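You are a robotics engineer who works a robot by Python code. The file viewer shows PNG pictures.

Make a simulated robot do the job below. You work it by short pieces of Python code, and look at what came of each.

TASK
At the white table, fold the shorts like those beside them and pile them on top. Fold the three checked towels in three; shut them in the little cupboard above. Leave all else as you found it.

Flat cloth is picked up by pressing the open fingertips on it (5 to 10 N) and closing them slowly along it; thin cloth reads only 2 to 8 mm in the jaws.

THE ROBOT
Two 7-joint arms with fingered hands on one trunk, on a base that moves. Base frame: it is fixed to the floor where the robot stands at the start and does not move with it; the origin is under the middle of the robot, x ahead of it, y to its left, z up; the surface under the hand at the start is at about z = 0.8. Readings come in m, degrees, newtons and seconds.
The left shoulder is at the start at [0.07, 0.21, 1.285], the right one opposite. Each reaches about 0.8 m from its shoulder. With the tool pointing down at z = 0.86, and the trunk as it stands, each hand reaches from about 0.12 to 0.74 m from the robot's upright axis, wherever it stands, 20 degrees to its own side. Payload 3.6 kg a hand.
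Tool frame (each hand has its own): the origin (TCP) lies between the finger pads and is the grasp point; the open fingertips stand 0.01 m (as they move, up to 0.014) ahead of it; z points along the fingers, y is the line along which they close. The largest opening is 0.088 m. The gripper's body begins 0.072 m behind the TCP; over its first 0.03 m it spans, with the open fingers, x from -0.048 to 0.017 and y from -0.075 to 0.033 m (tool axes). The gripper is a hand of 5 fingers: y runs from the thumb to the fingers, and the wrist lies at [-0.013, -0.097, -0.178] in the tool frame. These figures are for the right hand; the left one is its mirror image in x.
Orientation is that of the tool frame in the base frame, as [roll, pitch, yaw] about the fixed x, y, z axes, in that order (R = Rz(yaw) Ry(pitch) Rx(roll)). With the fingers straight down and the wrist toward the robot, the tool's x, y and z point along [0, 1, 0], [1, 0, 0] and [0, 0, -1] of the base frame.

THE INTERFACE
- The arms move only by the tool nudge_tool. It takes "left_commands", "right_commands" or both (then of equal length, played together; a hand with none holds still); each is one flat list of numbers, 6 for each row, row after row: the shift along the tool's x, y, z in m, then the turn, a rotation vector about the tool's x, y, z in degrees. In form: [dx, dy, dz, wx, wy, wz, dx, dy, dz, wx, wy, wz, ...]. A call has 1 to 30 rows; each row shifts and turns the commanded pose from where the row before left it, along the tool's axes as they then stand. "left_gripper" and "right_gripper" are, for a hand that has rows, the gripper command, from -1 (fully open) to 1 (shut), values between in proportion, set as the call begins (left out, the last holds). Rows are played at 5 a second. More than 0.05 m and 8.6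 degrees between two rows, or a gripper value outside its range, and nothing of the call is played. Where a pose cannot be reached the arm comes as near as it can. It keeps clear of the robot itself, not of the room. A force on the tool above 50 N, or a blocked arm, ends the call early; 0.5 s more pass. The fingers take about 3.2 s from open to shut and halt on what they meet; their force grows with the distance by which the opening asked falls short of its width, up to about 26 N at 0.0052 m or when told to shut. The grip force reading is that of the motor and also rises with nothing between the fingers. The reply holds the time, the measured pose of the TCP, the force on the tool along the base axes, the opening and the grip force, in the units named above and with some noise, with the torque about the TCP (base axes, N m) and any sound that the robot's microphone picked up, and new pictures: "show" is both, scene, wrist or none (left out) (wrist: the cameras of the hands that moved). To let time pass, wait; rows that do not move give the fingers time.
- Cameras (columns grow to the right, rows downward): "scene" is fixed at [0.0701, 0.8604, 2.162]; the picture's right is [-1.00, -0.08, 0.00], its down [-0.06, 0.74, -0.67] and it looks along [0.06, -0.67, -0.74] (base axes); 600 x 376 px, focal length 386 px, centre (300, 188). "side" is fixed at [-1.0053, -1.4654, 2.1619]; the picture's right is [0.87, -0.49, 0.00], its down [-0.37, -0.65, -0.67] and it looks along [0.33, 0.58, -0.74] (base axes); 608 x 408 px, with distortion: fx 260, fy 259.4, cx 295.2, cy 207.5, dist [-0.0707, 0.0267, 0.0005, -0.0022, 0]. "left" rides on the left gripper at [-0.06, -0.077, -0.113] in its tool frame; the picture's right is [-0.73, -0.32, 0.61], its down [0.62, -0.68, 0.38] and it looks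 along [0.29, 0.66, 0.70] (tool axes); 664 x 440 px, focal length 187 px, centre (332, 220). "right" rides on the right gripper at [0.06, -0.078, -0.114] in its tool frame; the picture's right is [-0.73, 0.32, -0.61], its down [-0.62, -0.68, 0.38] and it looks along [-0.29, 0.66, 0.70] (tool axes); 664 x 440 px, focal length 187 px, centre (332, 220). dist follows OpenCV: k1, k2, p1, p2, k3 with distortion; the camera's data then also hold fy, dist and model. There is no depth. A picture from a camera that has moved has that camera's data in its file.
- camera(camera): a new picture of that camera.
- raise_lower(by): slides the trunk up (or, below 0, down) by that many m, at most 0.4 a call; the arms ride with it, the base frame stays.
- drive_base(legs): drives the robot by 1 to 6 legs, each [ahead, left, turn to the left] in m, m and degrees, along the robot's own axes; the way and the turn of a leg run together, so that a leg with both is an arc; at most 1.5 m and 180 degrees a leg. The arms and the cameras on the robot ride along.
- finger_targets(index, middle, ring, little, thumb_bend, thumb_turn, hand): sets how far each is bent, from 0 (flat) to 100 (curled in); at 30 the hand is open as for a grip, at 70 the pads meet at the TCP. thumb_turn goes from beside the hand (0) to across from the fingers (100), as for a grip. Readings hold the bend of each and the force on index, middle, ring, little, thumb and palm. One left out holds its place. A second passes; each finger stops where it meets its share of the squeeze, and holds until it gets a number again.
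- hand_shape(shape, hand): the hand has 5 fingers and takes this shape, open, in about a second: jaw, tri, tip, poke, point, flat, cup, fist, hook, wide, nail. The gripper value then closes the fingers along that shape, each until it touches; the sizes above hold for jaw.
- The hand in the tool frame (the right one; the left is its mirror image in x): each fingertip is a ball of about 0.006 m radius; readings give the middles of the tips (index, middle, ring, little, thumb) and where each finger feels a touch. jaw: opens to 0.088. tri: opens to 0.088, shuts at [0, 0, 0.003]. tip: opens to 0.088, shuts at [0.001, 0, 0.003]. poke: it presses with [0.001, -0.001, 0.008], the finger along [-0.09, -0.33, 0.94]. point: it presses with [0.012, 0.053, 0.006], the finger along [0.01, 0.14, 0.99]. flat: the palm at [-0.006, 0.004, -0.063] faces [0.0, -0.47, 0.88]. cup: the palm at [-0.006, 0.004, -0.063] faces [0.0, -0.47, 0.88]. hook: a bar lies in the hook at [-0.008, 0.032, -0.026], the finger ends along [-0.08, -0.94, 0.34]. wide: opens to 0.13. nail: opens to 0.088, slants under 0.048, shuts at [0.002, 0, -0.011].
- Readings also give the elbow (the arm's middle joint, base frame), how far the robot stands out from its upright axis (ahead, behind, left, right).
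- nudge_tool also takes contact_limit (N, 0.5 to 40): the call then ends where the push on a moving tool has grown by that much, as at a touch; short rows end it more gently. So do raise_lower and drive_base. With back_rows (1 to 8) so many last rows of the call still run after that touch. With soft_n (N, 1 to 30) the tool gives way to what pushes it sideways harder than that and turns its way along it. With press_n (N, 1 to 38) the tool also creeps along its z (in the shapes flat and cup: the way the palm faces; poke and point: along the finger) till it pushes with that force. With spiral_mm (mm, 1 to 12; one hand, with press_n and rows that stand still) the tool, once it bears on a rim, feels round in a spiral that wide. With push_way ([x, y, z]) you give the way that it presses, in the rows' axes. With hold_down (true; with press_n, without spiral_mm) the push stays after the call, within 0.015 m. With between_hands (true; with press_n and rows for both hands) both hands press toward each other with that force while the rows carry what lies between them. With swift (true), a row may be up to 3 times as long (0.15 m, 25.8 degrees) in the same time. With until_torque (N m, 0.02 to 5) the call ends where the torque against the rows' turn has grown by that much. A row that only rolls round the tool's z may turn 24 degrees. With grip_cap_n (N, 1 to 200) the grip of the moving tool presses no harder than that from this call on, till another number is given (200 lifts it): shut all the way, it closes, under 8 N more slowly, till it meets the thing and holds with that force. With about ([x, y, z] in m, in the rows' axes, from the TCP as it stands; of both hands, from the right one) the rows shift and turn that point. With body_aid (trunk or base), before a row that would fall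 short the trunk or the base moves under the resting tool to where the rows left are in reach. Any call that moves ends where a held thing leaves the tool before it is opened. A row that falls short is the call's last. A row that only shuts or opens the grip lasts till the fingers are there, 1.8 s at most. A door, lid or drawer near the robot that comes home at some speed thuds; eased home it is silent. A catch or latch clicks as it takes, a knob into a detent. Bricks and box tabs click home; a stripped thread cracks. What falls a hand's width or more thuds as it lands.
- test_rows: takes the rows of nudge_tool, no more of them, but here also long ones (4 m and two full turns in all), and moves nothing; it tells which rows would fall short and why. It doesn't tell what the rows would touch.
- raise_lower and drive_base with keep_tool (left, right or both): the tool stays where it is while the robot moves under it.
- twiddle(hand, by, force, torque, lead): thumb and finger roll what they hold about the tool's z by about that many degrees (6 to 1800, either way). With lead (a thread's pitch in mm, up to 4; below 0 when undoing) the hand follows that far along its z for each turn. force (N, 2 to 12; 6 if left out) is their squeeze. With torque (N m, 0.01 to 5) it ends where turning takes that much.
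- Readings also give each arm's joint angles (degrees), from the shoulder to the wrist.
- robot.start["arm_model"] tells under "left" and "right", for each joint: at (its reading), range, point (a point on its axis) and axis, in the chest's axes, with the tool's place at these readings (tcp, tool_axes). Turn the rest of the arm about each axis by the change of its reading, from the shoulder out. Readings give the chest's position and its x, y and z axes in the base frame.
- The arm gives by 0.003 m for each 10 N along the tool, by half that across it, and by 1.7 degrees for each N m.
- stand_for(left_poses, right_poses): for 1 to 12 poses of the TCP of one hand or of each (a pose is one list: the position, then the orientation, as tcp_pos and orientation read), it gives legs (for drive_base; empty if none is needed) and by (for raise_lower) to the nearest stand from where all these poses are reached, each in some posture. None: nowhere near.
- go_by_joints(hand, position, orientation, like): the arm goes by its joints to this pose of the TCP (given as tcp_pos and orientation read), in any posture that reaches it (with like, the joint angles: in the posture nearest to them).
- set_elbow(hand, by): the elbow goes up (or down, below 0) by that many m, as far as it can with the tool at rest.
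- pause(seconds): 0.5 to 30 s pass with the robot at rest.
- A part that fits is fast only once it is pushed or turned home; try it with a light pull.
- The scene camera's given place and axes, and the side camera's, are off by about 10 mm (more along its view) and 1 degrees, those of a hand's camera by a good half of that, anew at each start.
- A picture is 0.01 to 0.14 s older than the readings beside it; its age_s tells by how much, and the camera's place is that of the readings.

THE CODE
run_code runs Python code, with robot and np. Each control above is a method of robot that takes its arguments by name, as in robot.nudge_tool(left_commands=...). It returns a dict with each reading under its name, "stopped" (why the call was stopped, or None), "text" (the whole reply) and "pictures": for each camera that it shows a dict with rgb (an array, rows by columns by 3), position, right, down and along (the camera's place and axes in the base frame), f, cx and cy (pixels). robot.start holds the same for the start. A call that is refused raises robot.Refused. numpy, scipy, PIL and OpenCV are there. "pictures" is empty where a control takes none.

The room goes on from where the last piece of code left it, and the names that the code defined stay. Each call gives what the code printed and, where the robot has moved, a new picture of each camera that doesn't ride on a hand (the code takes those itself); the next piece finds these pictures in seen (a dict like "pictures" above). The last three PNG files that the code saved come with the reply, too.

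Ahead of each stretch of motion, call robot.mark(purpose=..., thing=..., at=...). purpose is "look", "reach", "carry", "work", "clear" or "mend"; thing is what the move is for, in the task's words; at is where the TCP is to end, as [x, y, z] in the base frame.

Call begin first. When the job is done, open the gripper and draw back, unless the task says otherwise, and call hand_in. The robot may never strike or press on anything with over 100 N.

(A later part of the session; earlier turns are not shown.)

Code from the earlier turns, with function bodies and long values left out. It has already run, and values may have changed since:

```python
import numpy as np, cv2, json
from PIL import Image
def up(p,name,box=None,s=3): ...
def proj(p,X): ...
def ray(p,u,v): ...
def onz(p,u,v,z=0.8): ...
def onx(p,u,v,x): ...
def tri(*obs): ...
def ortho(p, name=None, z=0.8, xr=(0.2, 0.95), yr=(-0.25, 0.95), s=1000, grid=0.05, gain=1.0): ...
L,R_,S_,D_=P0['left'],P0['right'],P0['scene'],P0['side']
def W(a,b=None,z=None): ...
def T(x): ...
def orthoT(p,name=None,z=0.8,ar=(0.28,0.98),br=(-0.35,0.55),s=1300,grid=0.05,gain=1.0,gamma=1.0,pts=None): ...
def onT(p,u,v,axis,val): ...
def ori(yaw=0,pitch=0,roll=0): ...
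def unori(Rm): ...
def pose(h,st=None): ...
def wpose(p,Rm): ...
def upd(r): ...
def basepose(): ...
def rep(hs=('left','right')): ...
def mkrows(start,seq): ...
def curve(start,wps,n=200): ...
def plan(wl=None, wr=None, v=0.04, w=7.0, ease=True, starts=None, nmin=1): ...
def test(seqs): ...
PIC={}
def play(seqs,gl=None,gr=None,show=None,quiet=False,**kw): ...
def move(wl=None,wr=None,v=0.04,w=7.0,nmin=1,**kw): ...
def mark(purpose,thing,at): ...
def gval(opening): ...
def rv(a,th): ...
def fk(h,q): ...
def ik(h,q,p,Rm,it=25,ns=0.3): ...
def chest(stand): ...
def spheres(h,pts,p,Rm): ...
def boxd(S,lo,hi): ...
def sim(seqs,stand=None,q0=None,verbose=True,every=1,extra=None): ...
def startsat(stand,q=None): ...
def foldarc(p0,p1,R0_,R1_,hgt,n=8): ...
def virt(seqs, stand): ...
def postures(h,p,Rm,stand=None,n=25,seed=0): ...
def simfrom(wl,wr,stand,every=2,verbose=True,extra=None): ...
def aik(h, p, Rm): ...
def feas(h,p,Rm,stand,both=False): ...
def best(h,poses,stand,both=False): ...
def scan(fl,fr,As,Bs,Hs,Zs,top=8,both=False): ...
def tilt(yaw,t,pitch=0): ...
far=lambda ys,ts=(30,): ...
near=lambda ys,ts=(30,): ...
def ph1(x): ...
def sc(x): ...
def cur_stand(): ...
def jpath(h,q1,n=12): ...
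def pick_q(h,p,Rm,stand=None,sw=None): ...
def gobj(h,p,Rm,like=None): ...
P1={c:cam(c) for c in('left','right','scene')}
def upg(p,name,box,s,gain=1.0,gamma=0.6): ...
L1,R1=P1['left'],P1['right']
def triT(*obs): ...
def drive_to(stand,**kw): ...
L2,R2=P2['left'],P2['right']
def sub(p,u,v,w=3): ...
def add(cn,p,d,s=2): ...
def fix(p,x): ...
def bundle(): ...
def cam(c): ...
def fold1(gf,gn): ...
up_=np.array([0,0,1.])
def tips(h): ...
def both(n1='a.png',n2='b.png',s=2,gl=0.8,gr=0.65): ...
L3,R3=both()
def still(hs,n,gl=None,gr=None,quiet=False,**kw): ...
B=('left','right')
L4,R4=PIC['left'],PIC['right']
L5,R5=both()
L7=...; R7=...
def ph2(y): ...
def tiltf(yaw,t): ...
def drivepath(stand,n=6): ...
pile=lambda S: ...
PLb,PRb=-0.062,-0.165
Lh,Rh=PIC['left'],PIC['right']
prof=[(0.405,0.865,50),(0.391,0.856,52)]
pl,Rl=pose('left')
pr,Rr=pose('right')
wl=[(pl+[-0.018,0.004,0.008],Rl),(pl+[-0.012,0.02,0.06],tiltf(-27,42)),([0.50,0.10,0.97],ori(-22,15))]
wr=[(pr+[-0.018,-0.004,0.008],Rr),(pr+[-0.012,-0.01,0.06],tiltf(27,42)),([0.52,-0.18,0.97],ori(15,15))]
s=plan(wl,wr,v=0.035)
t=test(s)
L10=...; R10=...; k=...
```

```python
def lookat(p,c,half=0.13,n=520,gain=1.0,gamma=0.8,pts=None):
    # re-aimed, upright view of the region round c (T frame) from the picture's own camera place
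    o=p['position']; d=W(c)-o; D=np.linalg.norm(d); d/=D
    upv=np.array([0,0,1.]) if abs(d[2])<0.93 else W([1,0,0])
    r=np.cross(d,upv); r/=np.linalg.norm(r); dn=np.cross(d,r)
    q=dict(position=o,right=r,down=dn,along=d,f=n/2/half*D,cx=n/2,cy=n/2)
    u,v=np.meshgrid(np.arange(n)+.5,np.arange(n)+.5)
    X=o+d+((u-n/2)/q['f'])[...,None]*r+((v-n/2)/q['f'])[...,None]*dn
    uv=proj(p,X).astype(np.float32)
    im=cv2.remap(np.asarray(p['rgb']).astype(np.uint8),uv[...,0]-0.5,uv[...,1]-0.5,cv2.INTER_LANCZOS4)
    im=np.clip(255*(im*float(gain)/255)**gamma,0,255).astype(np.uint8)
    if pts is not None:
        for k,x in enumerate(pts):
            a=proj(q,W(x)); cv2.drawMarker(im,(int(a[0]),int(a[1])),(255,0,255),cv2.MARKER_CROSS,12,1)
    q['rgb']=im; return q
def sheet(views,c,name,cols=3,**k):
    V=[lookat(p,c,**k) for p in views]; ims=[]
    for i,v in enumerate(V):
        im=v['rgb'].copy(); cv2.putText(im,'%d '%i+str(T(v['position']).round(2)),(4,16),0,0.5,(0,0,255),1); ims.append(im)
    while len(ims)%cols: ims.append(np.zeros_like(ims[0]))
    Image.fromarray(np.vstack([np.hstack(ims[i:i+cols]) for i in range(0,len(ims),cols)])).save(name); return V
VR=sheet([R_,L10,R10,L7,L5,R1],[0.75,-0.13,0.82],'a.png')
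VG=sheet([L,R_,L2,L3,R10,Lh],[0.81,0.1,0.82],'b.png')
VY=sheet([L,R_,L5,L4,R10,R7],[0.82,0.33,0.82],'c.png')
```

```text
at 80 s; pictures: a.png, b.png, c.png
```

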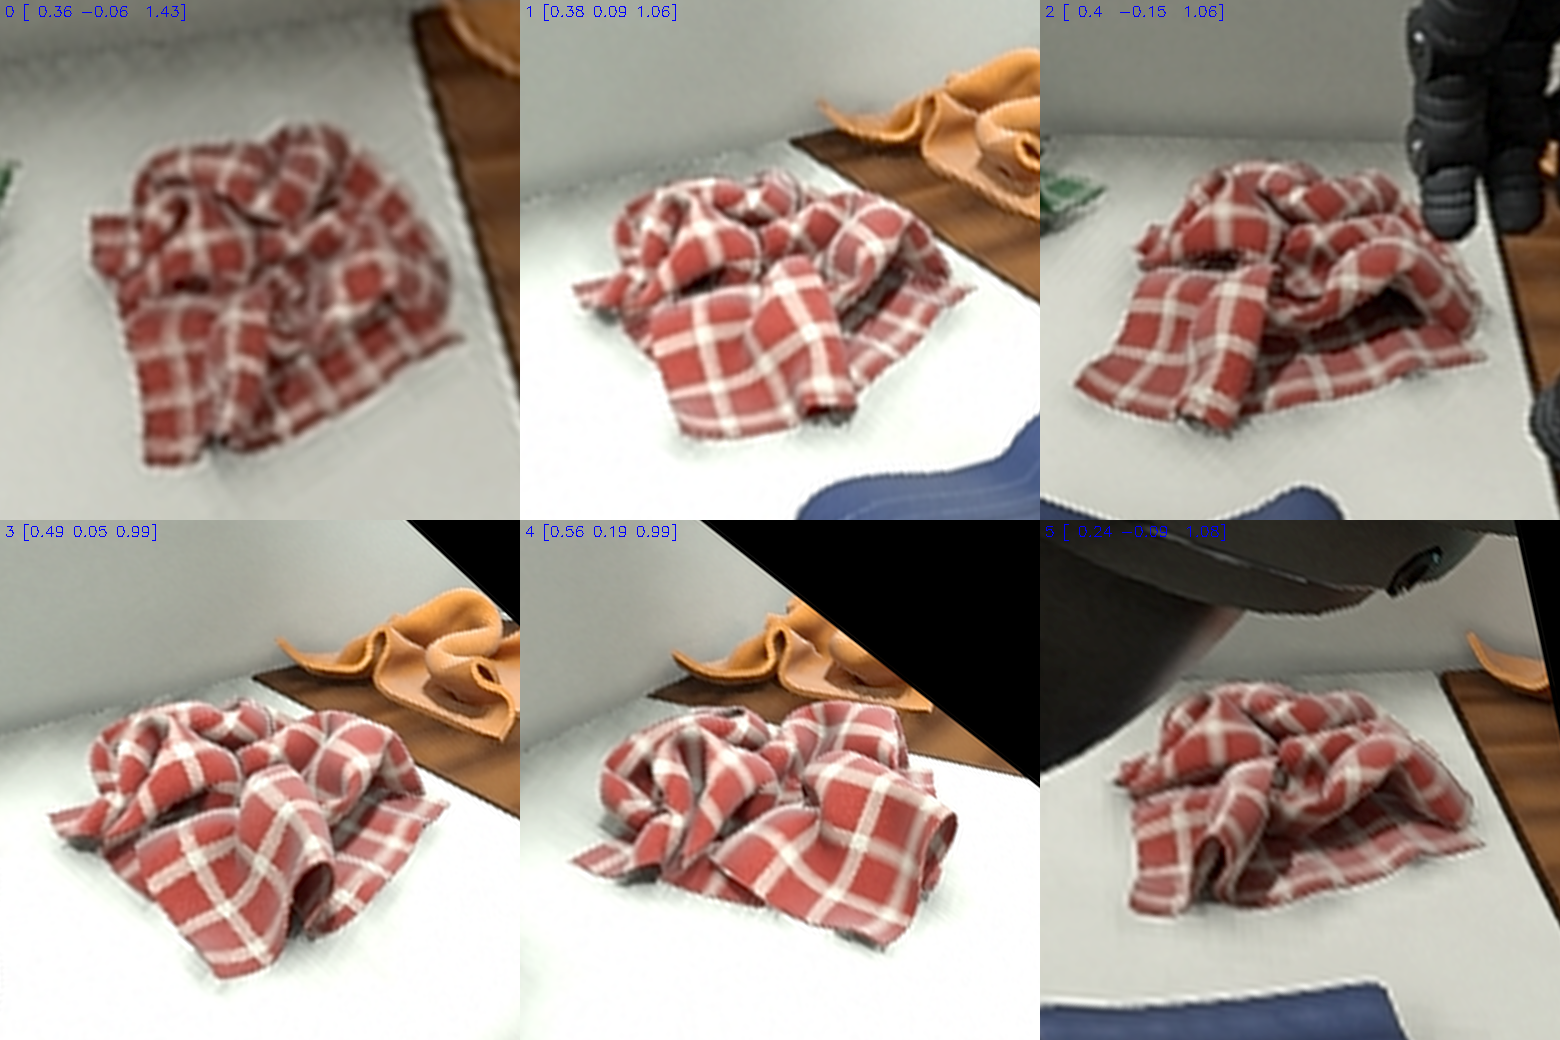

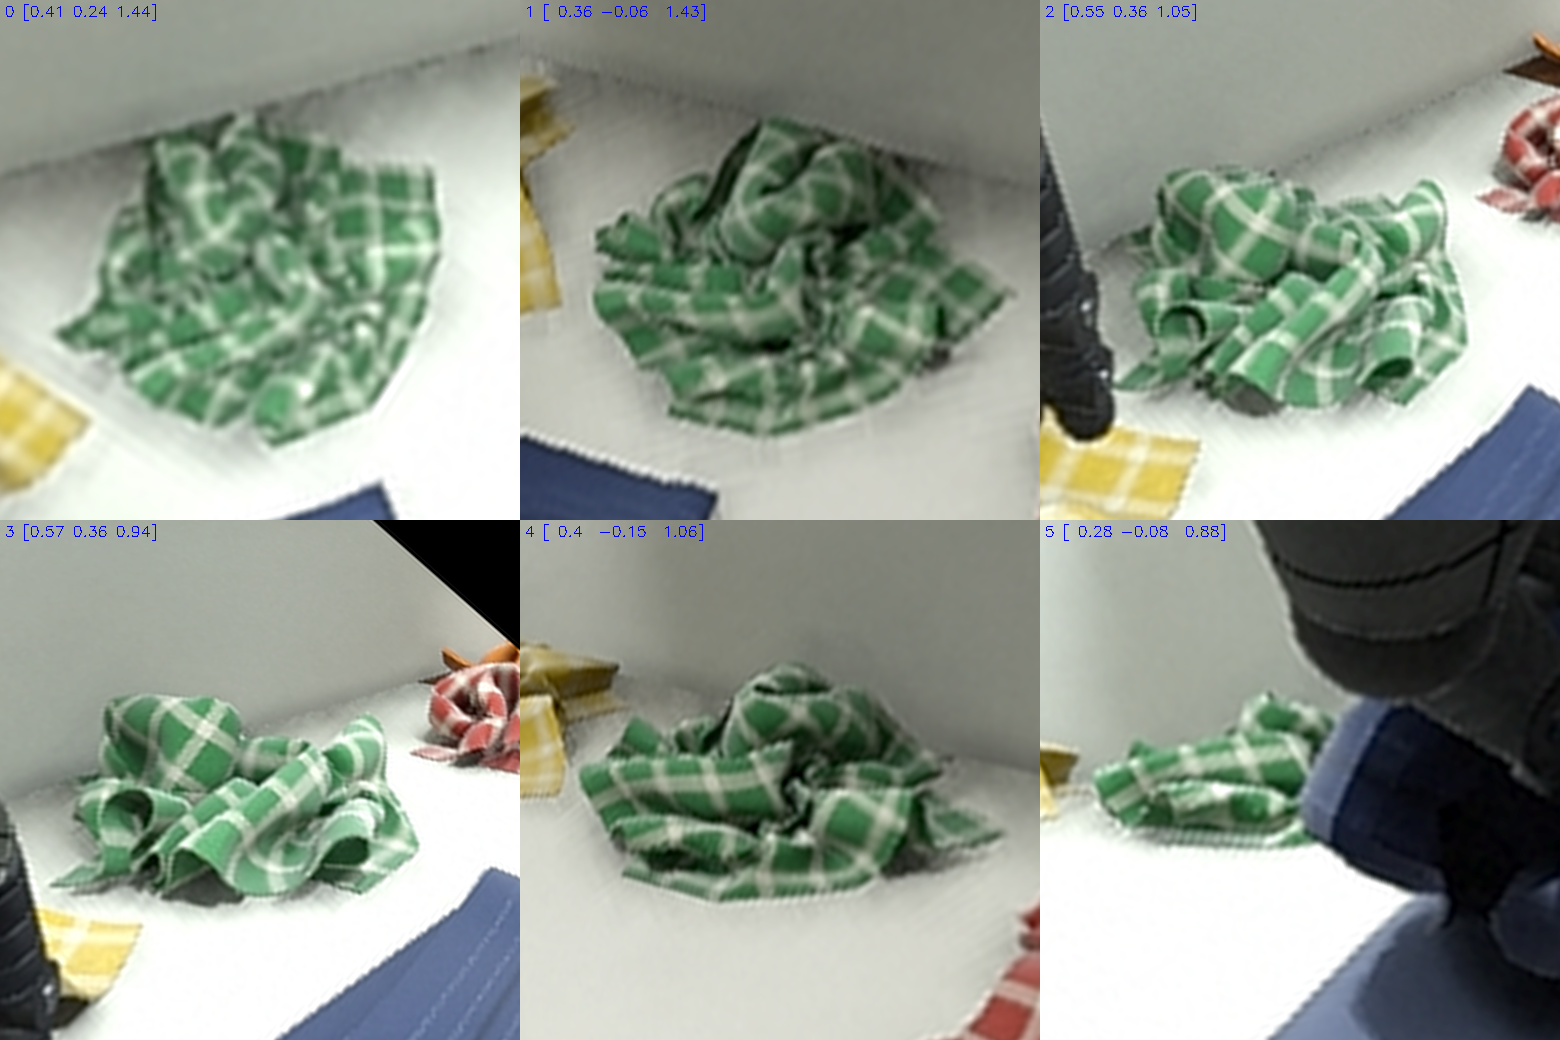

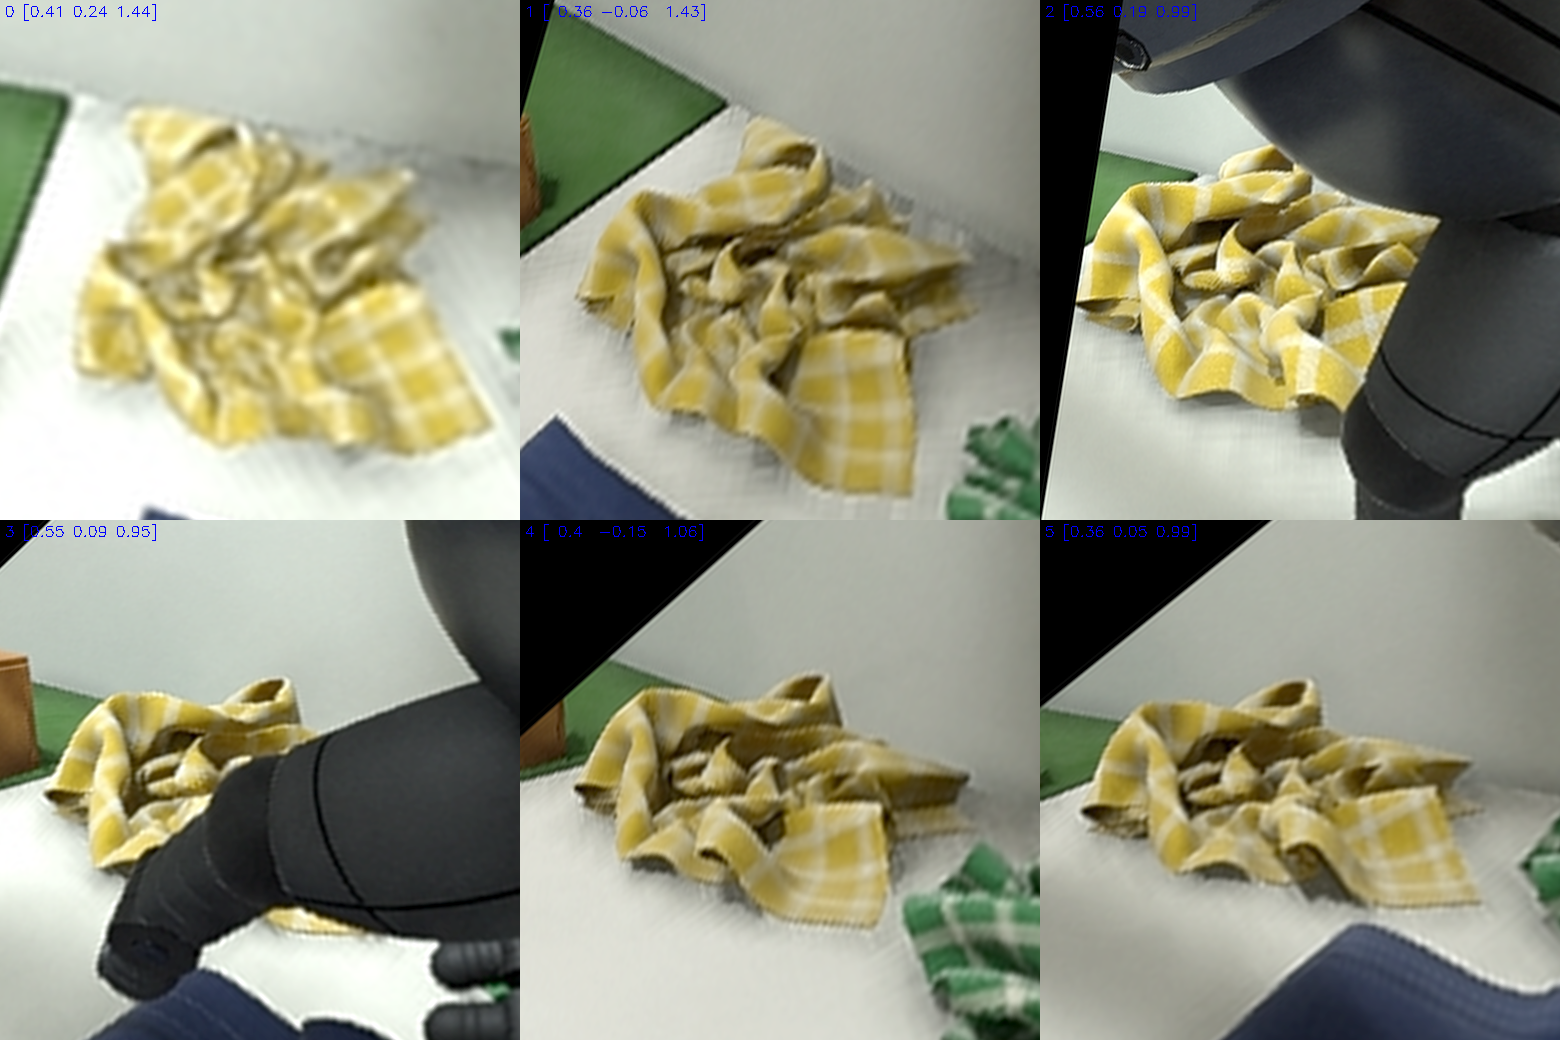

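```python
def vpx(V,i,u,v,cols=3,n=520): return (V[i],u-(i%cols)*n,v-(i//cols)*n)
print('C1',triT(vpx(VR,1,683,438),vpx(VR,2,1074,385)))
print('C2',triT(vpx(VR,1,975,289),vpx(VR,2,1490,358),vpx(VR,3,449,803),vpx(VR,5,1484,843)))
print('C3',triT(vpx(VR,1,572,288),vpx(VR,3,47,816),vpx(VR,4,567,862)))
print('G1',triT(vpx(VG,2,1403,405),vpx(VG,3,360,893),vpx(VG,4,622,874)))
print('G2',triT(vpx(VG,2,1112,383),vpx(VG,3,50,883),vpx(VG,0,55,335)))
print('G3',triT(vpx(VG,1,1012,292),vpx(VG,4,1005,832),vpx(VG,0,433,165)))
print('Y1',triT(vpx(VY,0,493,428),vpx(VY,1,912,497),vpx(VY,4,878,925),vpx(VY,5,1481,903)))
wl=[([0.665,-0.06,0.812],ori(-30)),([0.66,-0.03,0.95],tiltf(-25,25)),([0.62,0.03,1.13],tiltf(-20,55))]
wr=[([0.705,-0.2,0.812],ori(35)),([0.67,-0.21,0.95],tiltf(25,25)),([0.62,-0.24,1.13],tiltf(20,55))]
o=scan({0:wl},{0:wr},[0,0.04,0.08,0.12],[-0.15,-0.1,-0.05,0.0],[-5,0,5],[1.15,1.22,1.285,1.35],top=6)
print('lay')
wl=[([0.30,0.36,1.12],tiltf(-20,25)),([0.30,0.36,1.0],tiltf(-20,15)),([0.5,0.36,0.88],tiltf(-20,5)),([0.68,0.36,0.83],tiltf(-20,5)),([0.58,0.36,0.9],tiltf(-20,20)),([0.48,0.36,0.83],tiltf(-20,30))]
o=scan({0:wl},None,[-0.15,-0.1,-0.05,0,0.05],[0.22],[0],[1.1,1.15,1.22,1.285,1.35,1.4],top=8)
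```

```text
C1 (array([ 0.668 , -0.036 ,  0.8053]), [[-0.8, -2.1], [-0.1, 2.1]])
C2 (array([ 0.7018, -0.2167,  0.8032]), [[-0.7, -2.8], [-7.6, -2.7], [0.4, -2.7], [6.5, 7.5]])
C3 (array([ 0.8103, -0.04  ,  0.8001]), [[-1.8, -0.1], [1.7, -1.3], [0.5, 1.4]])
G1 (array([0.7214, 0.1315, 0.8007]), [[-8.6, -2.2], [8.3, -0.0], [-0.8, 1.7]])
G2 (array([0.8186, 0.2103, 0.8001]), [[-1.6, 1.6], [13.7, 1.9], [-8.7, -5.0]])
G3 (array([ 0.8427, -0.0102,  0.8068]), [[-4.3, -4.3], [6.0, -0.3], [1.5, 4.6]])
Y1 (array([0.7582, 0.2024, 0.8052]), [[3.2, -0.2], [-7.6, -9.9], [-5.5, 6.4], [11.3, 1.6]])
(np.float64(24.3), (0.0, -0.1, 0.0, 1.15), 25, 0, 24, 0)
(np.float64(21.1), (0.0, -0.05, 5.0, 1.15), 21, 0, 21, 0)
(np.float64(20.9), (0.0, -0.1, 5.0, 1.15), 28, 0, 21, 0)
(np.float64(20.2), (0.0, -0.05, 0.0, 1.15), 20, 0, 25, 0)
(np.float64(19.0), (0.04, -0.15, 5.0, 1.285), 25, 0, 19, 0)
(np.float64(18.9), (0.04, 0.0, -5.0, 1.22), 19, 0, 21, 0)
lay
at 80 s; pictures: none, as the robot has not moved
```

```python
o=scan({0:[([0.675,-0.05,0.812],ori(-30)),([0.66,-0.03,0.95],tiltf(-25,25)),([0.62,0.03,1.13],tiltf(-20,45))]},{0:[([0.705,-0.2,0.812],ori(35)),([0.67,-0.21,0.95],tiltf(25,25)),([0.62,-0.24,1.13],tiltf(20,45))]},[0.02,0.04,0.06,0.08],[-0.12,-0.09,-0.06,-0.03],[-4,0,4],[1.284],top=6)
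S3=list(o[0][1]); 
for st in drivepath(S3,3):
    q=startsat(st); print(np.round(st,3),q['left'][0],q['right'][0])
mark('reach','checked towel (red)',[0.675,-0.05,0.812])
r=drive_to(S3); rep()
wl=[([0.668,-0.035,0.885],ori(-32))]; wr=[([0.692,-0.215,0.885],ori(35))]
s=plan(wl,wr,v=0.035); t=test(s); print(t.split('\n')[0]); sim(s,extra=pile)
La,Ra=cam('left'),cam('right')
if t.startswith('every'):
    play(s,gl=gval(0.03),gr=gval(0.03))
    Lb,Rb=both()
    V=sheet([La,Ra,Lb,Rb],[0.73,-0.13,0.815],'c.png',cols=2,n=700,half=0.125)
```

```text
(np.float64(17.8), (0.04, -0.12, 4.0, 1.284), 23, 0, 18, 0)
(np.float64(17.3), (0.04, -0.09, 4.0, 1.284), 18, 0, 17, 0)
(np.float64(16.7), (0.06, -0.03, 0.0, 1.284), 20, 0, 17, 0)
(np.float64(16.2), (0.06, -0.12, 0.0, 1.284), 16, 0, 17, 0)
(np.float64(16.2), (0.06, -0.09, 0.0, 1.284), 17, 0, 16, 0)
(np.float64(16.1), (0.06, -0.06, 0.0, 1.284), 18, 0, 16, 0)
[-0.071  0.022  3.7    1.283] [0.4986 0.0984 0.9722] [ 0.5184 -0.1832  0.9726]
[-0.016 -0.049  3.85   1.283] [0.5537 0.0286 0.9722] [ 0.5742 -0.253   0.9726]
[ 0.04  -0.12   4.     1.283] [ 0.6091 -0.0411  0.9722] [ 0.6303 -0.3225  0.9726]
t 82.8 stopped None base [ 0.0395 -0.1218  3.8   ] chestz 1.2833
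  left [ 0.6105 -0.0424  0.9697] ypr [-21.3  15.   -0. ] F [ 0.8 -0.5  0. ] open 0.0357 gf 0.1 ff [0.0, 0.0, 0.0, 0.1, 0.0, 0.0] elb [0.306 0.253 1.128] q [53.2, 33.6, -72.7, 100.5, 22.6, -51.3, 49.7]
  right [ 0.6316 -0.3237  0.9702] ypr [15.2 15.3 -0. ] F [1.  0.3 0.3] open 0.036 gf 0.1 ff [0.0, 0.0, 0.0, 0.0, 0.0, 0.1] elb [ 0.257 -0.54   1.103] q [26.7, 49.3, -37.1, 105.2, 29.0, -49.2, 32.9]
every row is in reach
 err 0.000 margin 32 arms 0.120 cup 0.130 body 0.183 table 0.145 extra 0.085 | qL [ 58.  18. -75.  60.  57. -42.   7.] qR [ 53.  25. -62.  61.  57. -45.  -2.]
t 84.6 stopped None base [ 0.0395 -0.1218  3.8   ] chestz 1.2833
  left [ 0.6683 -0.0354  0.8848] ypr [-32.1   0.1   0.2] F [ 0.6 -0.2  1.2] open 0.0294 gf 0.1 ff [0.0, 0.0, 0.0, 0.0, 0.0, 0.1] elb [0.354 0.183 1.143] q [61.2, 19.0, -80.9, 61.5, 59.4, -39.7, 10.6]
  right [ 0.6923 -0.2151  0.8846] ypr [35.  -0.  -0.1] F [ 0.4 -1.   0.4] open 0.0308 gf 0.1 ff [0.1, 0.0, 0.1, 0.1, 0.0, 0.0] elb [ 0.359 -0.415  1.103] q [48.1, 24.0, -52.9, 63.2, 51.6, -49.0, -3.9]
at 85 s; pictures: scene, side, a.png, b.png, c.png
```

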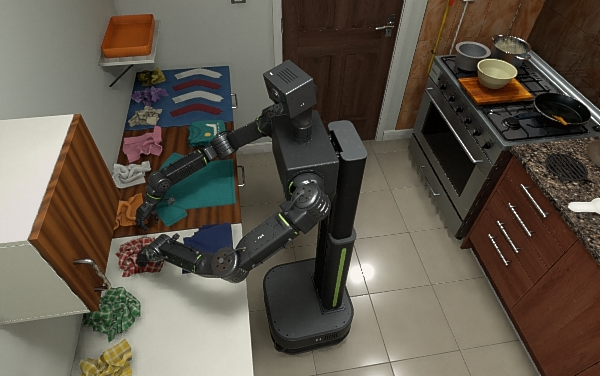

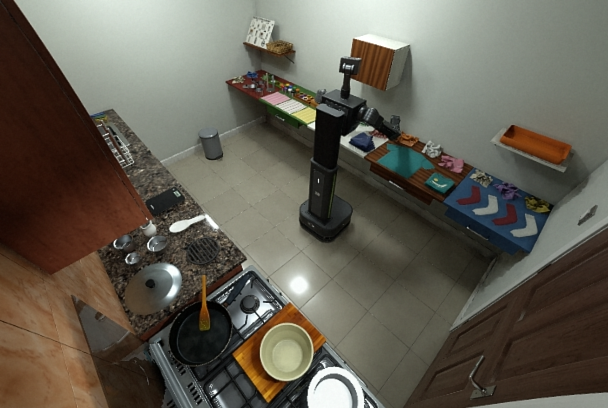

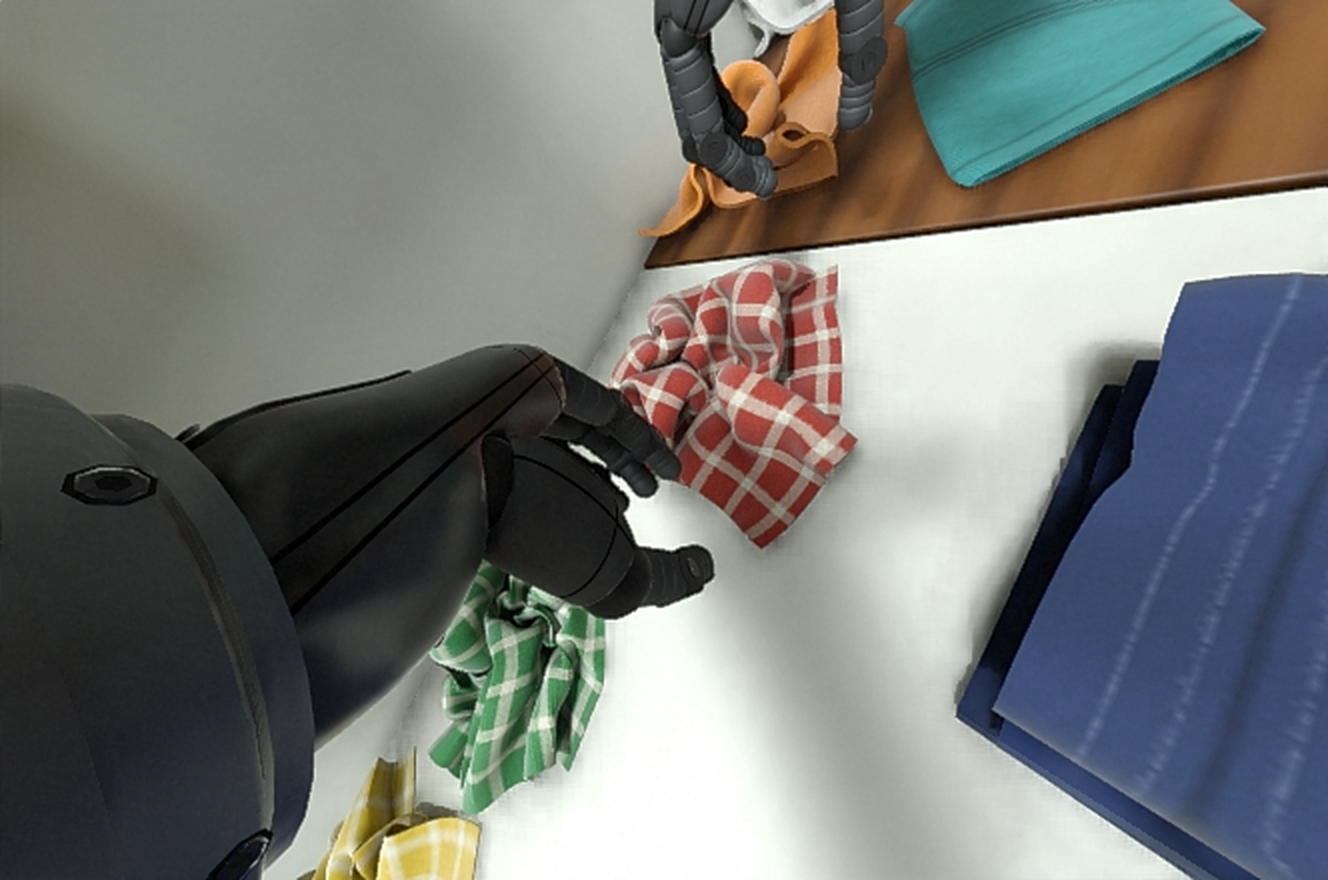

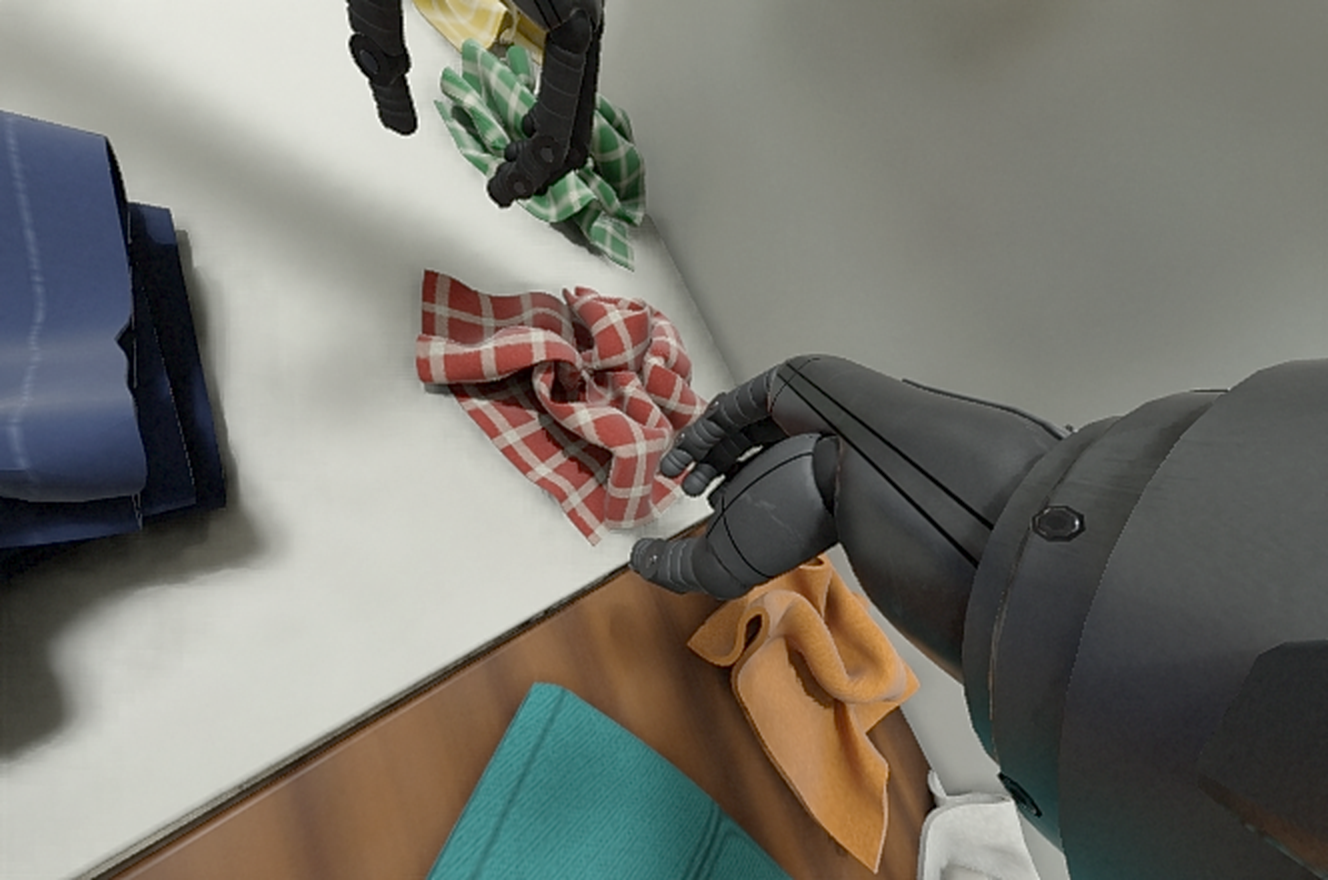

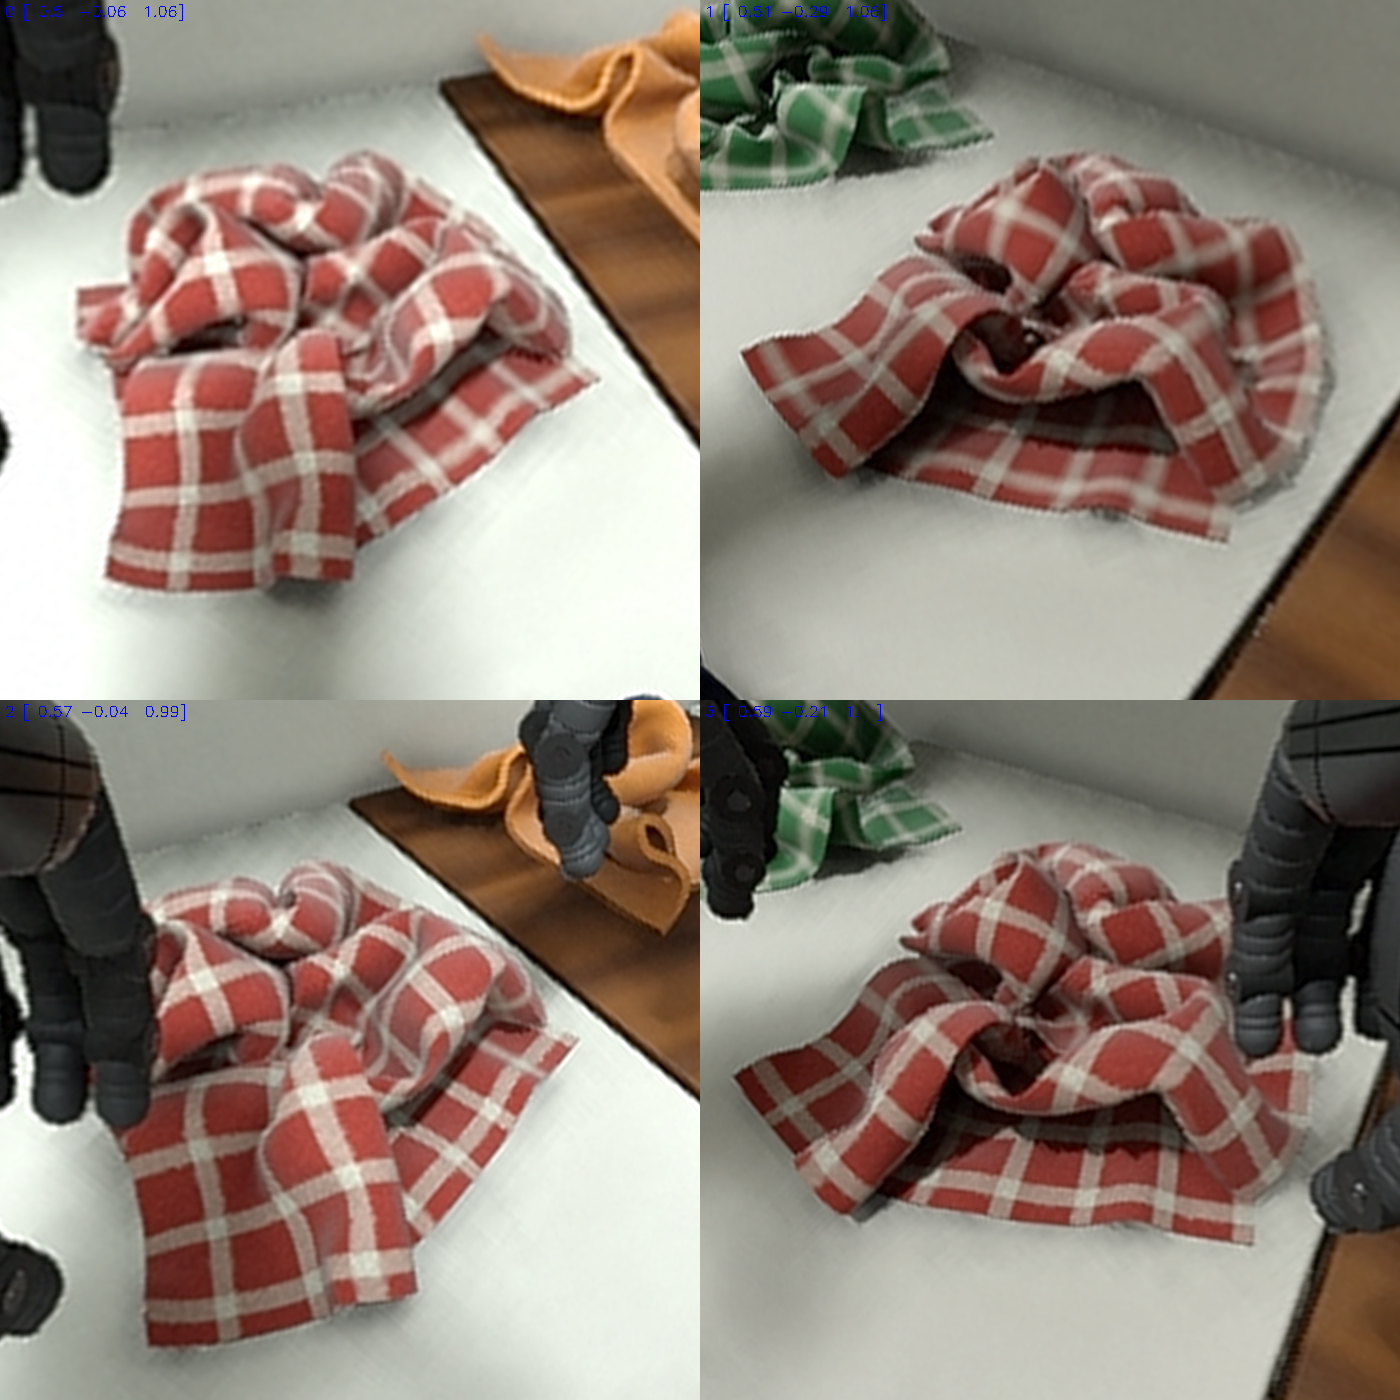

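```python
def tipsat(h,p,Rm,op):
    s=-1 if h=='left' else 1; y=op/2+0.006
    return np.array([[0.005*s,y,0.003],[-0.009*s,y,0.003],[-0.023*s,y,0],[0,-y,0.002]])@Rm.T+np.array(p)
print('C1',triT((Lb,762/2,549/2),(Rb,424/2,269/2)),'C2',triT((Lb,837/2,265/2),(Rb,595/2,547/2)))
print('foot',triT(vpx(V,1,1226,500,2,700),vpx(V,3,1240,1198,2,700),vpx(V,0,562,358,2,700)))
print('archtop',triT(vpx(V,1,1140,378,2,700),vpx(V,3,1150,1088,2,700)))
pts=np.vstack([tipsat('left',[0.681,-0.053,0.81],ori(-35),0.03),tipsat('right',[0.700,-0.192,0.81],ori(50),0.026)])
k=dict(z=0.803,gamma=0.8,ar=(0.62,0.78),br=(-0.25,0.0),s=4500,grid=0.02,pts=pts)
Image.fromarray(np.vstack([orthoT(Lb,**k),orthoT(Rb,**k)])).save('a.png')
```

```text
C1 (array([ 0.6673, -0.0337,  0.8068]), [[-0.4, -0.2], [-0.3, 0.1]]) C2 (array([ 0.7041, -0.2186,  0.7999]), [[0.1, 0.0], [0.1, -0.1]])
foot (array([ 0.7176, -0.2095,  0.7999]), [[-2.4, 1.9], [2.0, -0.3], [-0.8, -1.3]])
archtop (array([ 0.7208, -0.1721,  0.8313]), [[-2.1, 1.6], [2.1, -1.8]])
at 85 s; pictures: a.png
```

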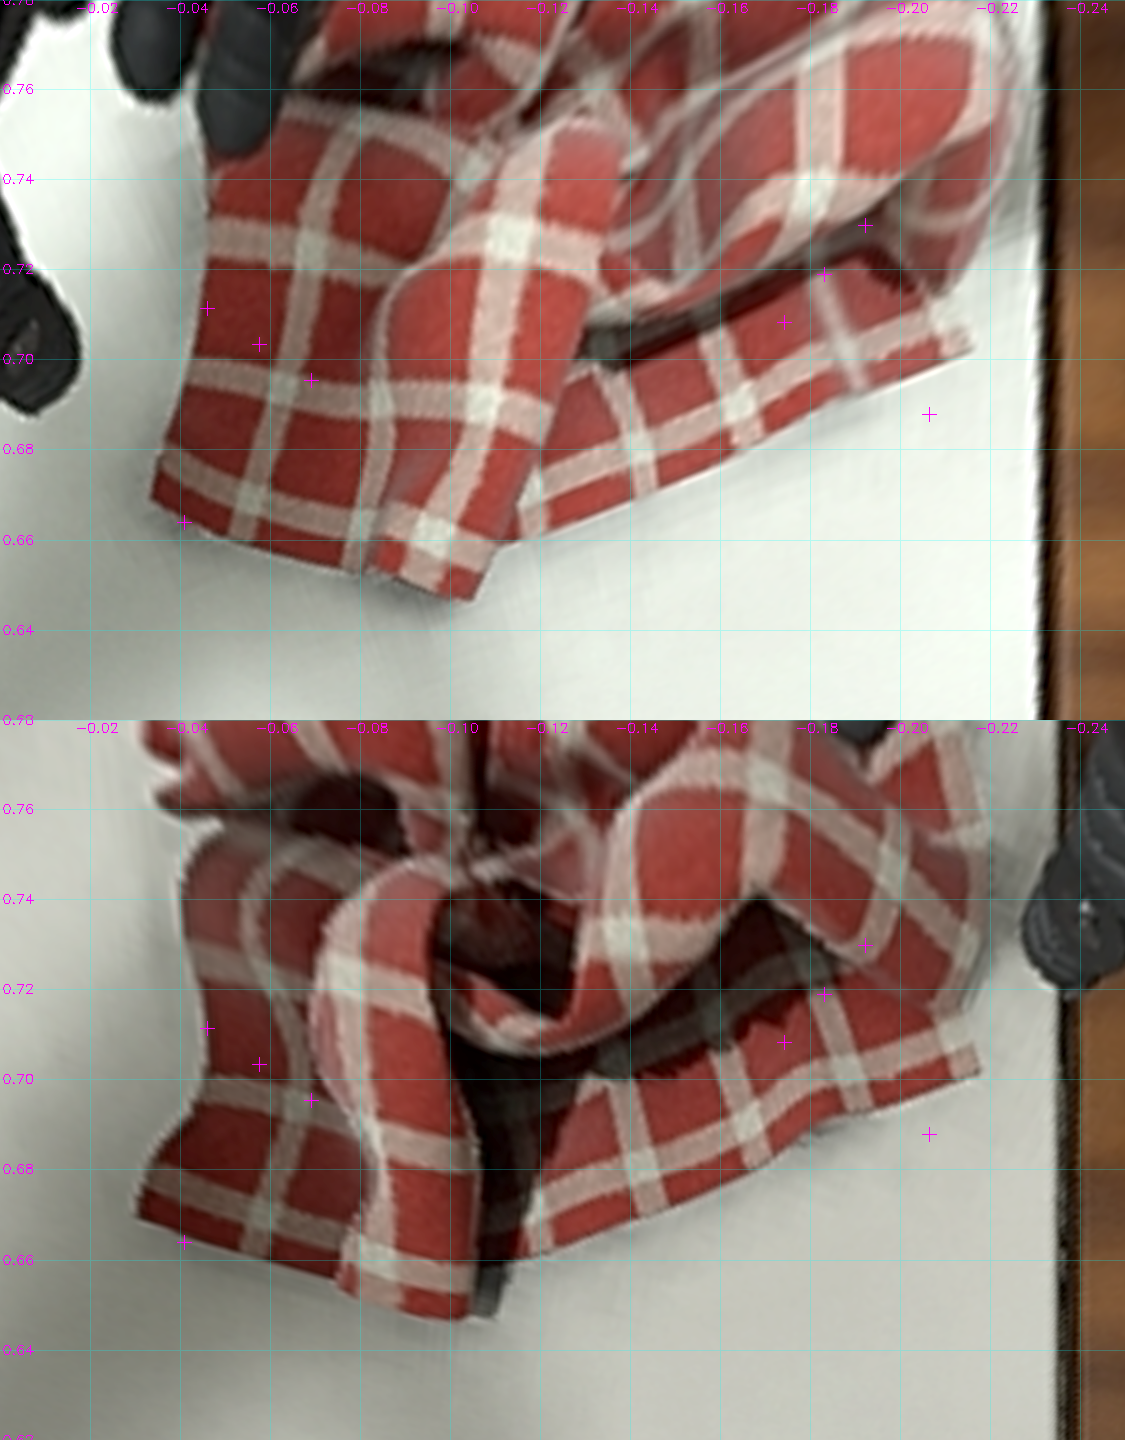

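```python
for u,v in((668,882),(768,905)):
    q=vpx(VR,4,u,v); print(onT(q[0],q[1],q[2],2,0.803))
GL=np.array([0.679,-0.048,0.8125]);GR=np.array([0.7045,-0.193,0.8125]);YL,YR=-40,72
wl=[(GL+[-0.004,0.003,0.04],ori(YL)),(GL+[-0.002,0.001,0.018],ori(YL)),(GL+0.007*up_,ori(YL)),(GL+0.003*up_,ori(YL))]
wr=[(GR+[-0.03,-0.012,0.04],ori(YR-8)),(GR+[-0.03,-0.008,0.008],ori(YR)),(GR+[-0.012,-0.002,0.004],ori(YR)),(GR+0.003*up_,ori(YR))]
s=plan(wl,wr,v=0.018); t=test(s); print(t.split('\n')[0]); sim(s,extra=pile)
if t.startswith('every'):
    play(s,gl=gval(0.025),gr=gval(0.027))
    Lc,Rc=both()
    V=[lookat(Lc,GL,0.05,700),lookat(Rc,GR,0.05,700),lookat(Lc,GR,0.05,700),lookat(Rc,GL,0.05,700)]
    Image.fromarray(np.vstack([np.hstack([V[0]['rgb'],V[1]['rgb']]),np.hstack([V[3]['rgb'],V[2]['rgb']])])).save('c.png')
```

```text
[ 0.7579 -0.0468  0.803 ]
[ 0.7112 -0.0533  0.803 ]
right hand would fall short: row 8, 9, 10 (row 8: the arm is stretched; short by 0.014 m and 1.0 degrees; the last pose is in reach with the trunk moved by -0.1 m; with body_aid the robot looks for a place from which the rows are in reach)
 err 0.039 margin 3 arms 0.068 cup 0.131 body 0.140 table 0.075 extra 0.070 | qL [ 55.   1. -62.  25.  73. -35. -35.] qR [ 60.   1. -49.   5.  89. -54. -88.]
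at 85 s; pictures: scene, side
```

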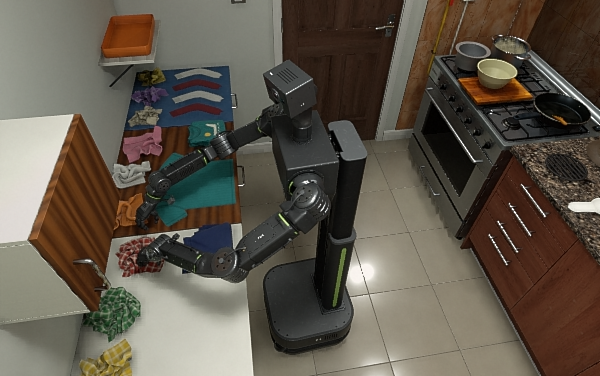

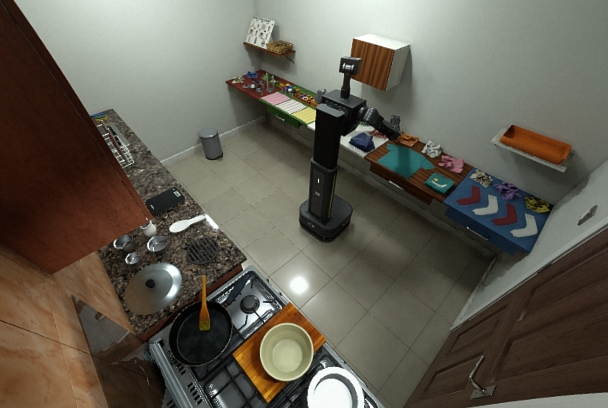

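```python
def lift(by,**kw):
    r=upd(robot.raise_lower(by=float(by),**kw)); 
    if r['stopped']: print('STOP',r['stopped'])
    return r
GL=np.array([0.678,-0.045,0.8125]);GR=np.array([0.7045,-0.193,0.8125]);YL,YR=-32,72
move([([0.674,-0.042,0.889],ori(YL))],[([0.674,-0.204,0.889],ori(YR))],v=0.02,w=9,gl=gval(0.025),gr=gval(0.027),quiet=True)
lift(-0.06); rep()
wl=[(GL+[-0.002,0.001,0.010],ori(YL)),(GL+0.006*up_,ori(YL)),(GL+0.003*up_,ori(YL))]
wr=[(GR+[-0.029,-0.008,0.006],ori(YR)),(GR+[-0.012,-0.002,0.004],ori(YR)),(GR+0.003*up_,ori(YR))]
s=plan(wl,wr,v=0.012); t=test(s); print(t.split('\n')[0]); sim(s,extra=pile)
def gripviews(name='c.png',half=0.05):
    l,r=cam('left'),cam('right'); pl,pr=pose('left')[0],pose('right')[0]
    V=[lookat(l,pl,half,600),lookat(r,pr,half,600,gamma=0.65),lookat(r,pl,half,600,gamma=0.65),lookat(l,pr,half,600)]
    Image.fromarray(np.vstack([np.hstack([V[0]['rgb'],V[1]['rgb']]),np.hstack([V[2]['rgb'],V[3]['rgb']])])).save(name)
if t.startswith('every'):
    play(s)
    gripviews()
```

```text
t 88.7 stopped None base [ 0.0395 -0.1218  3.8   ] chestz 1.2231
  left [ 0.6737 -0.043   0.8295] ypr [-32.1  -0.2  -0.5] F [-0.  -0.1  0.3] open 0.0252 gf 0.0 ff [0.0, 0.0, 0.1, 0.0, 0.0, 0.0] elb [0.36  0.174 1.088] q [62.5, 17.2, -81.6, 59.0, 61.9, -39.9, 9.5]
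  right [ 0.6737 -0.2039  0.8298] ypr [71.9  0.2  0.2] F [ 1.3 -0.4  0.7] open 0.0273 gf 0.0 ff [0.0, 0.0, 0.0, 0.0, 0.0, 0.0] elb [ 0.379 -0.393  1.062] q [53.5, 19.9, -51.4, 48.4, 80.9, -60.8, -58.8]
right hand would fall short: row 5 (row 5: the arm is stretched; short by 0.006 m and 0.0 degrees; the last pose is in reach with the trunk moved by -0.05 m; with body_aid the robot looks for a place from which the rows are in reach)
 err 0.009 margin 6 arms 0.074 cup 0.180 body 0.172 table 0.075 extra 0.068 | qL [ 57.  14. -72.  53.  58. -41.   3.] qR [ 65.   3. -52.   8.  90. -59. -82.]
at 89 s; pictures: scene, side
```

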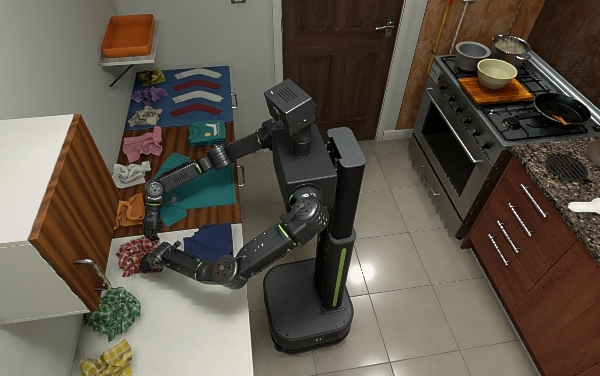

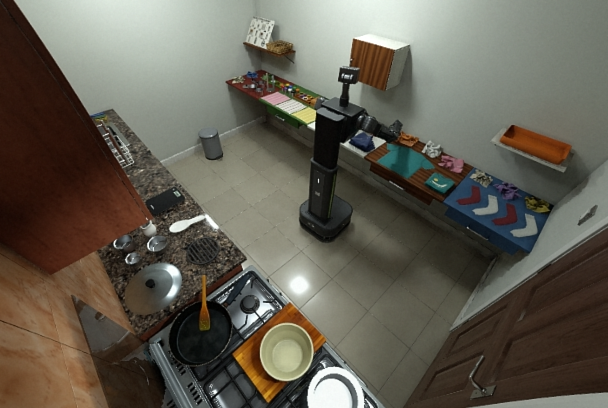

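```python
for z in (1.19,1.17,1.15):
    st=list(basepose())+[z]
    print(z,best('left',[(GL,ori(YL)),([0.66,-0.01,0.95],tiltf(-25,25)),([0.62,0.03,1.12],tiltf(-20,55))],st),best('right',[(GR,ori(YR)),([0.67,-0.2,0.95],tiltf(55,25)),([0.62,-0.2,1.12],tiltf(45,55))],st))
lift(-0.05,keep_tool='both')
s=plan(wl,wr,v=0.012); t=test(s); print(t.split('\n')[0]); sim(s,extra=pile)
if t.startswith('every'):
    play(s)
    gripviews()
```

```text
1.19 19.6883776808115 9.871956471981179
1.17 19.279879388546746 17.196728176230195
1.15 19.14776388980954 17.38335733726062
every row is in reach
 err 0.000 margin 20 arms 0.074 cup 0.180 body 0.191 table 0.075 extra 0.068 | qL [ 63.  18. -75.  62.  59. -46.   9.] qR [ 65.  13. -63.  31.  94. -61. -66.]
t 91.7 stopped None base [ 0.0395 -0.1218  3.8   ] chestz 1.1733
  left [ 0.6781 -0.0453  0.8155] ypr [-32.1  -0.    0.1] F [0.5 0.2 1.7] open 0.0252 gf 0.0 ff [0.0, 0.0, 0.0, 0.0, 0.0, 0.1] elb [0.364 0.182 1.054] q [65.6, 18.7, -81.1, 63.5, 61.2, -43.9, 12.3]
  right [ 0.7045 -0.193   0.8154] ypr [71.9 -0.2 -0.2] F [ 0.3 -0.2 -0.1] open 0.0273 gf 0.1 ff [0.1, 0.0, 0.0, 0.0, 0.0, 0.0] elb [ 0.403 -0.361  1.043] q [61.1, 14.0, -50.5, 36.7, 80.9, -63.8, -62.2]
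at 92 s; pictures: scene, side, c.png
```

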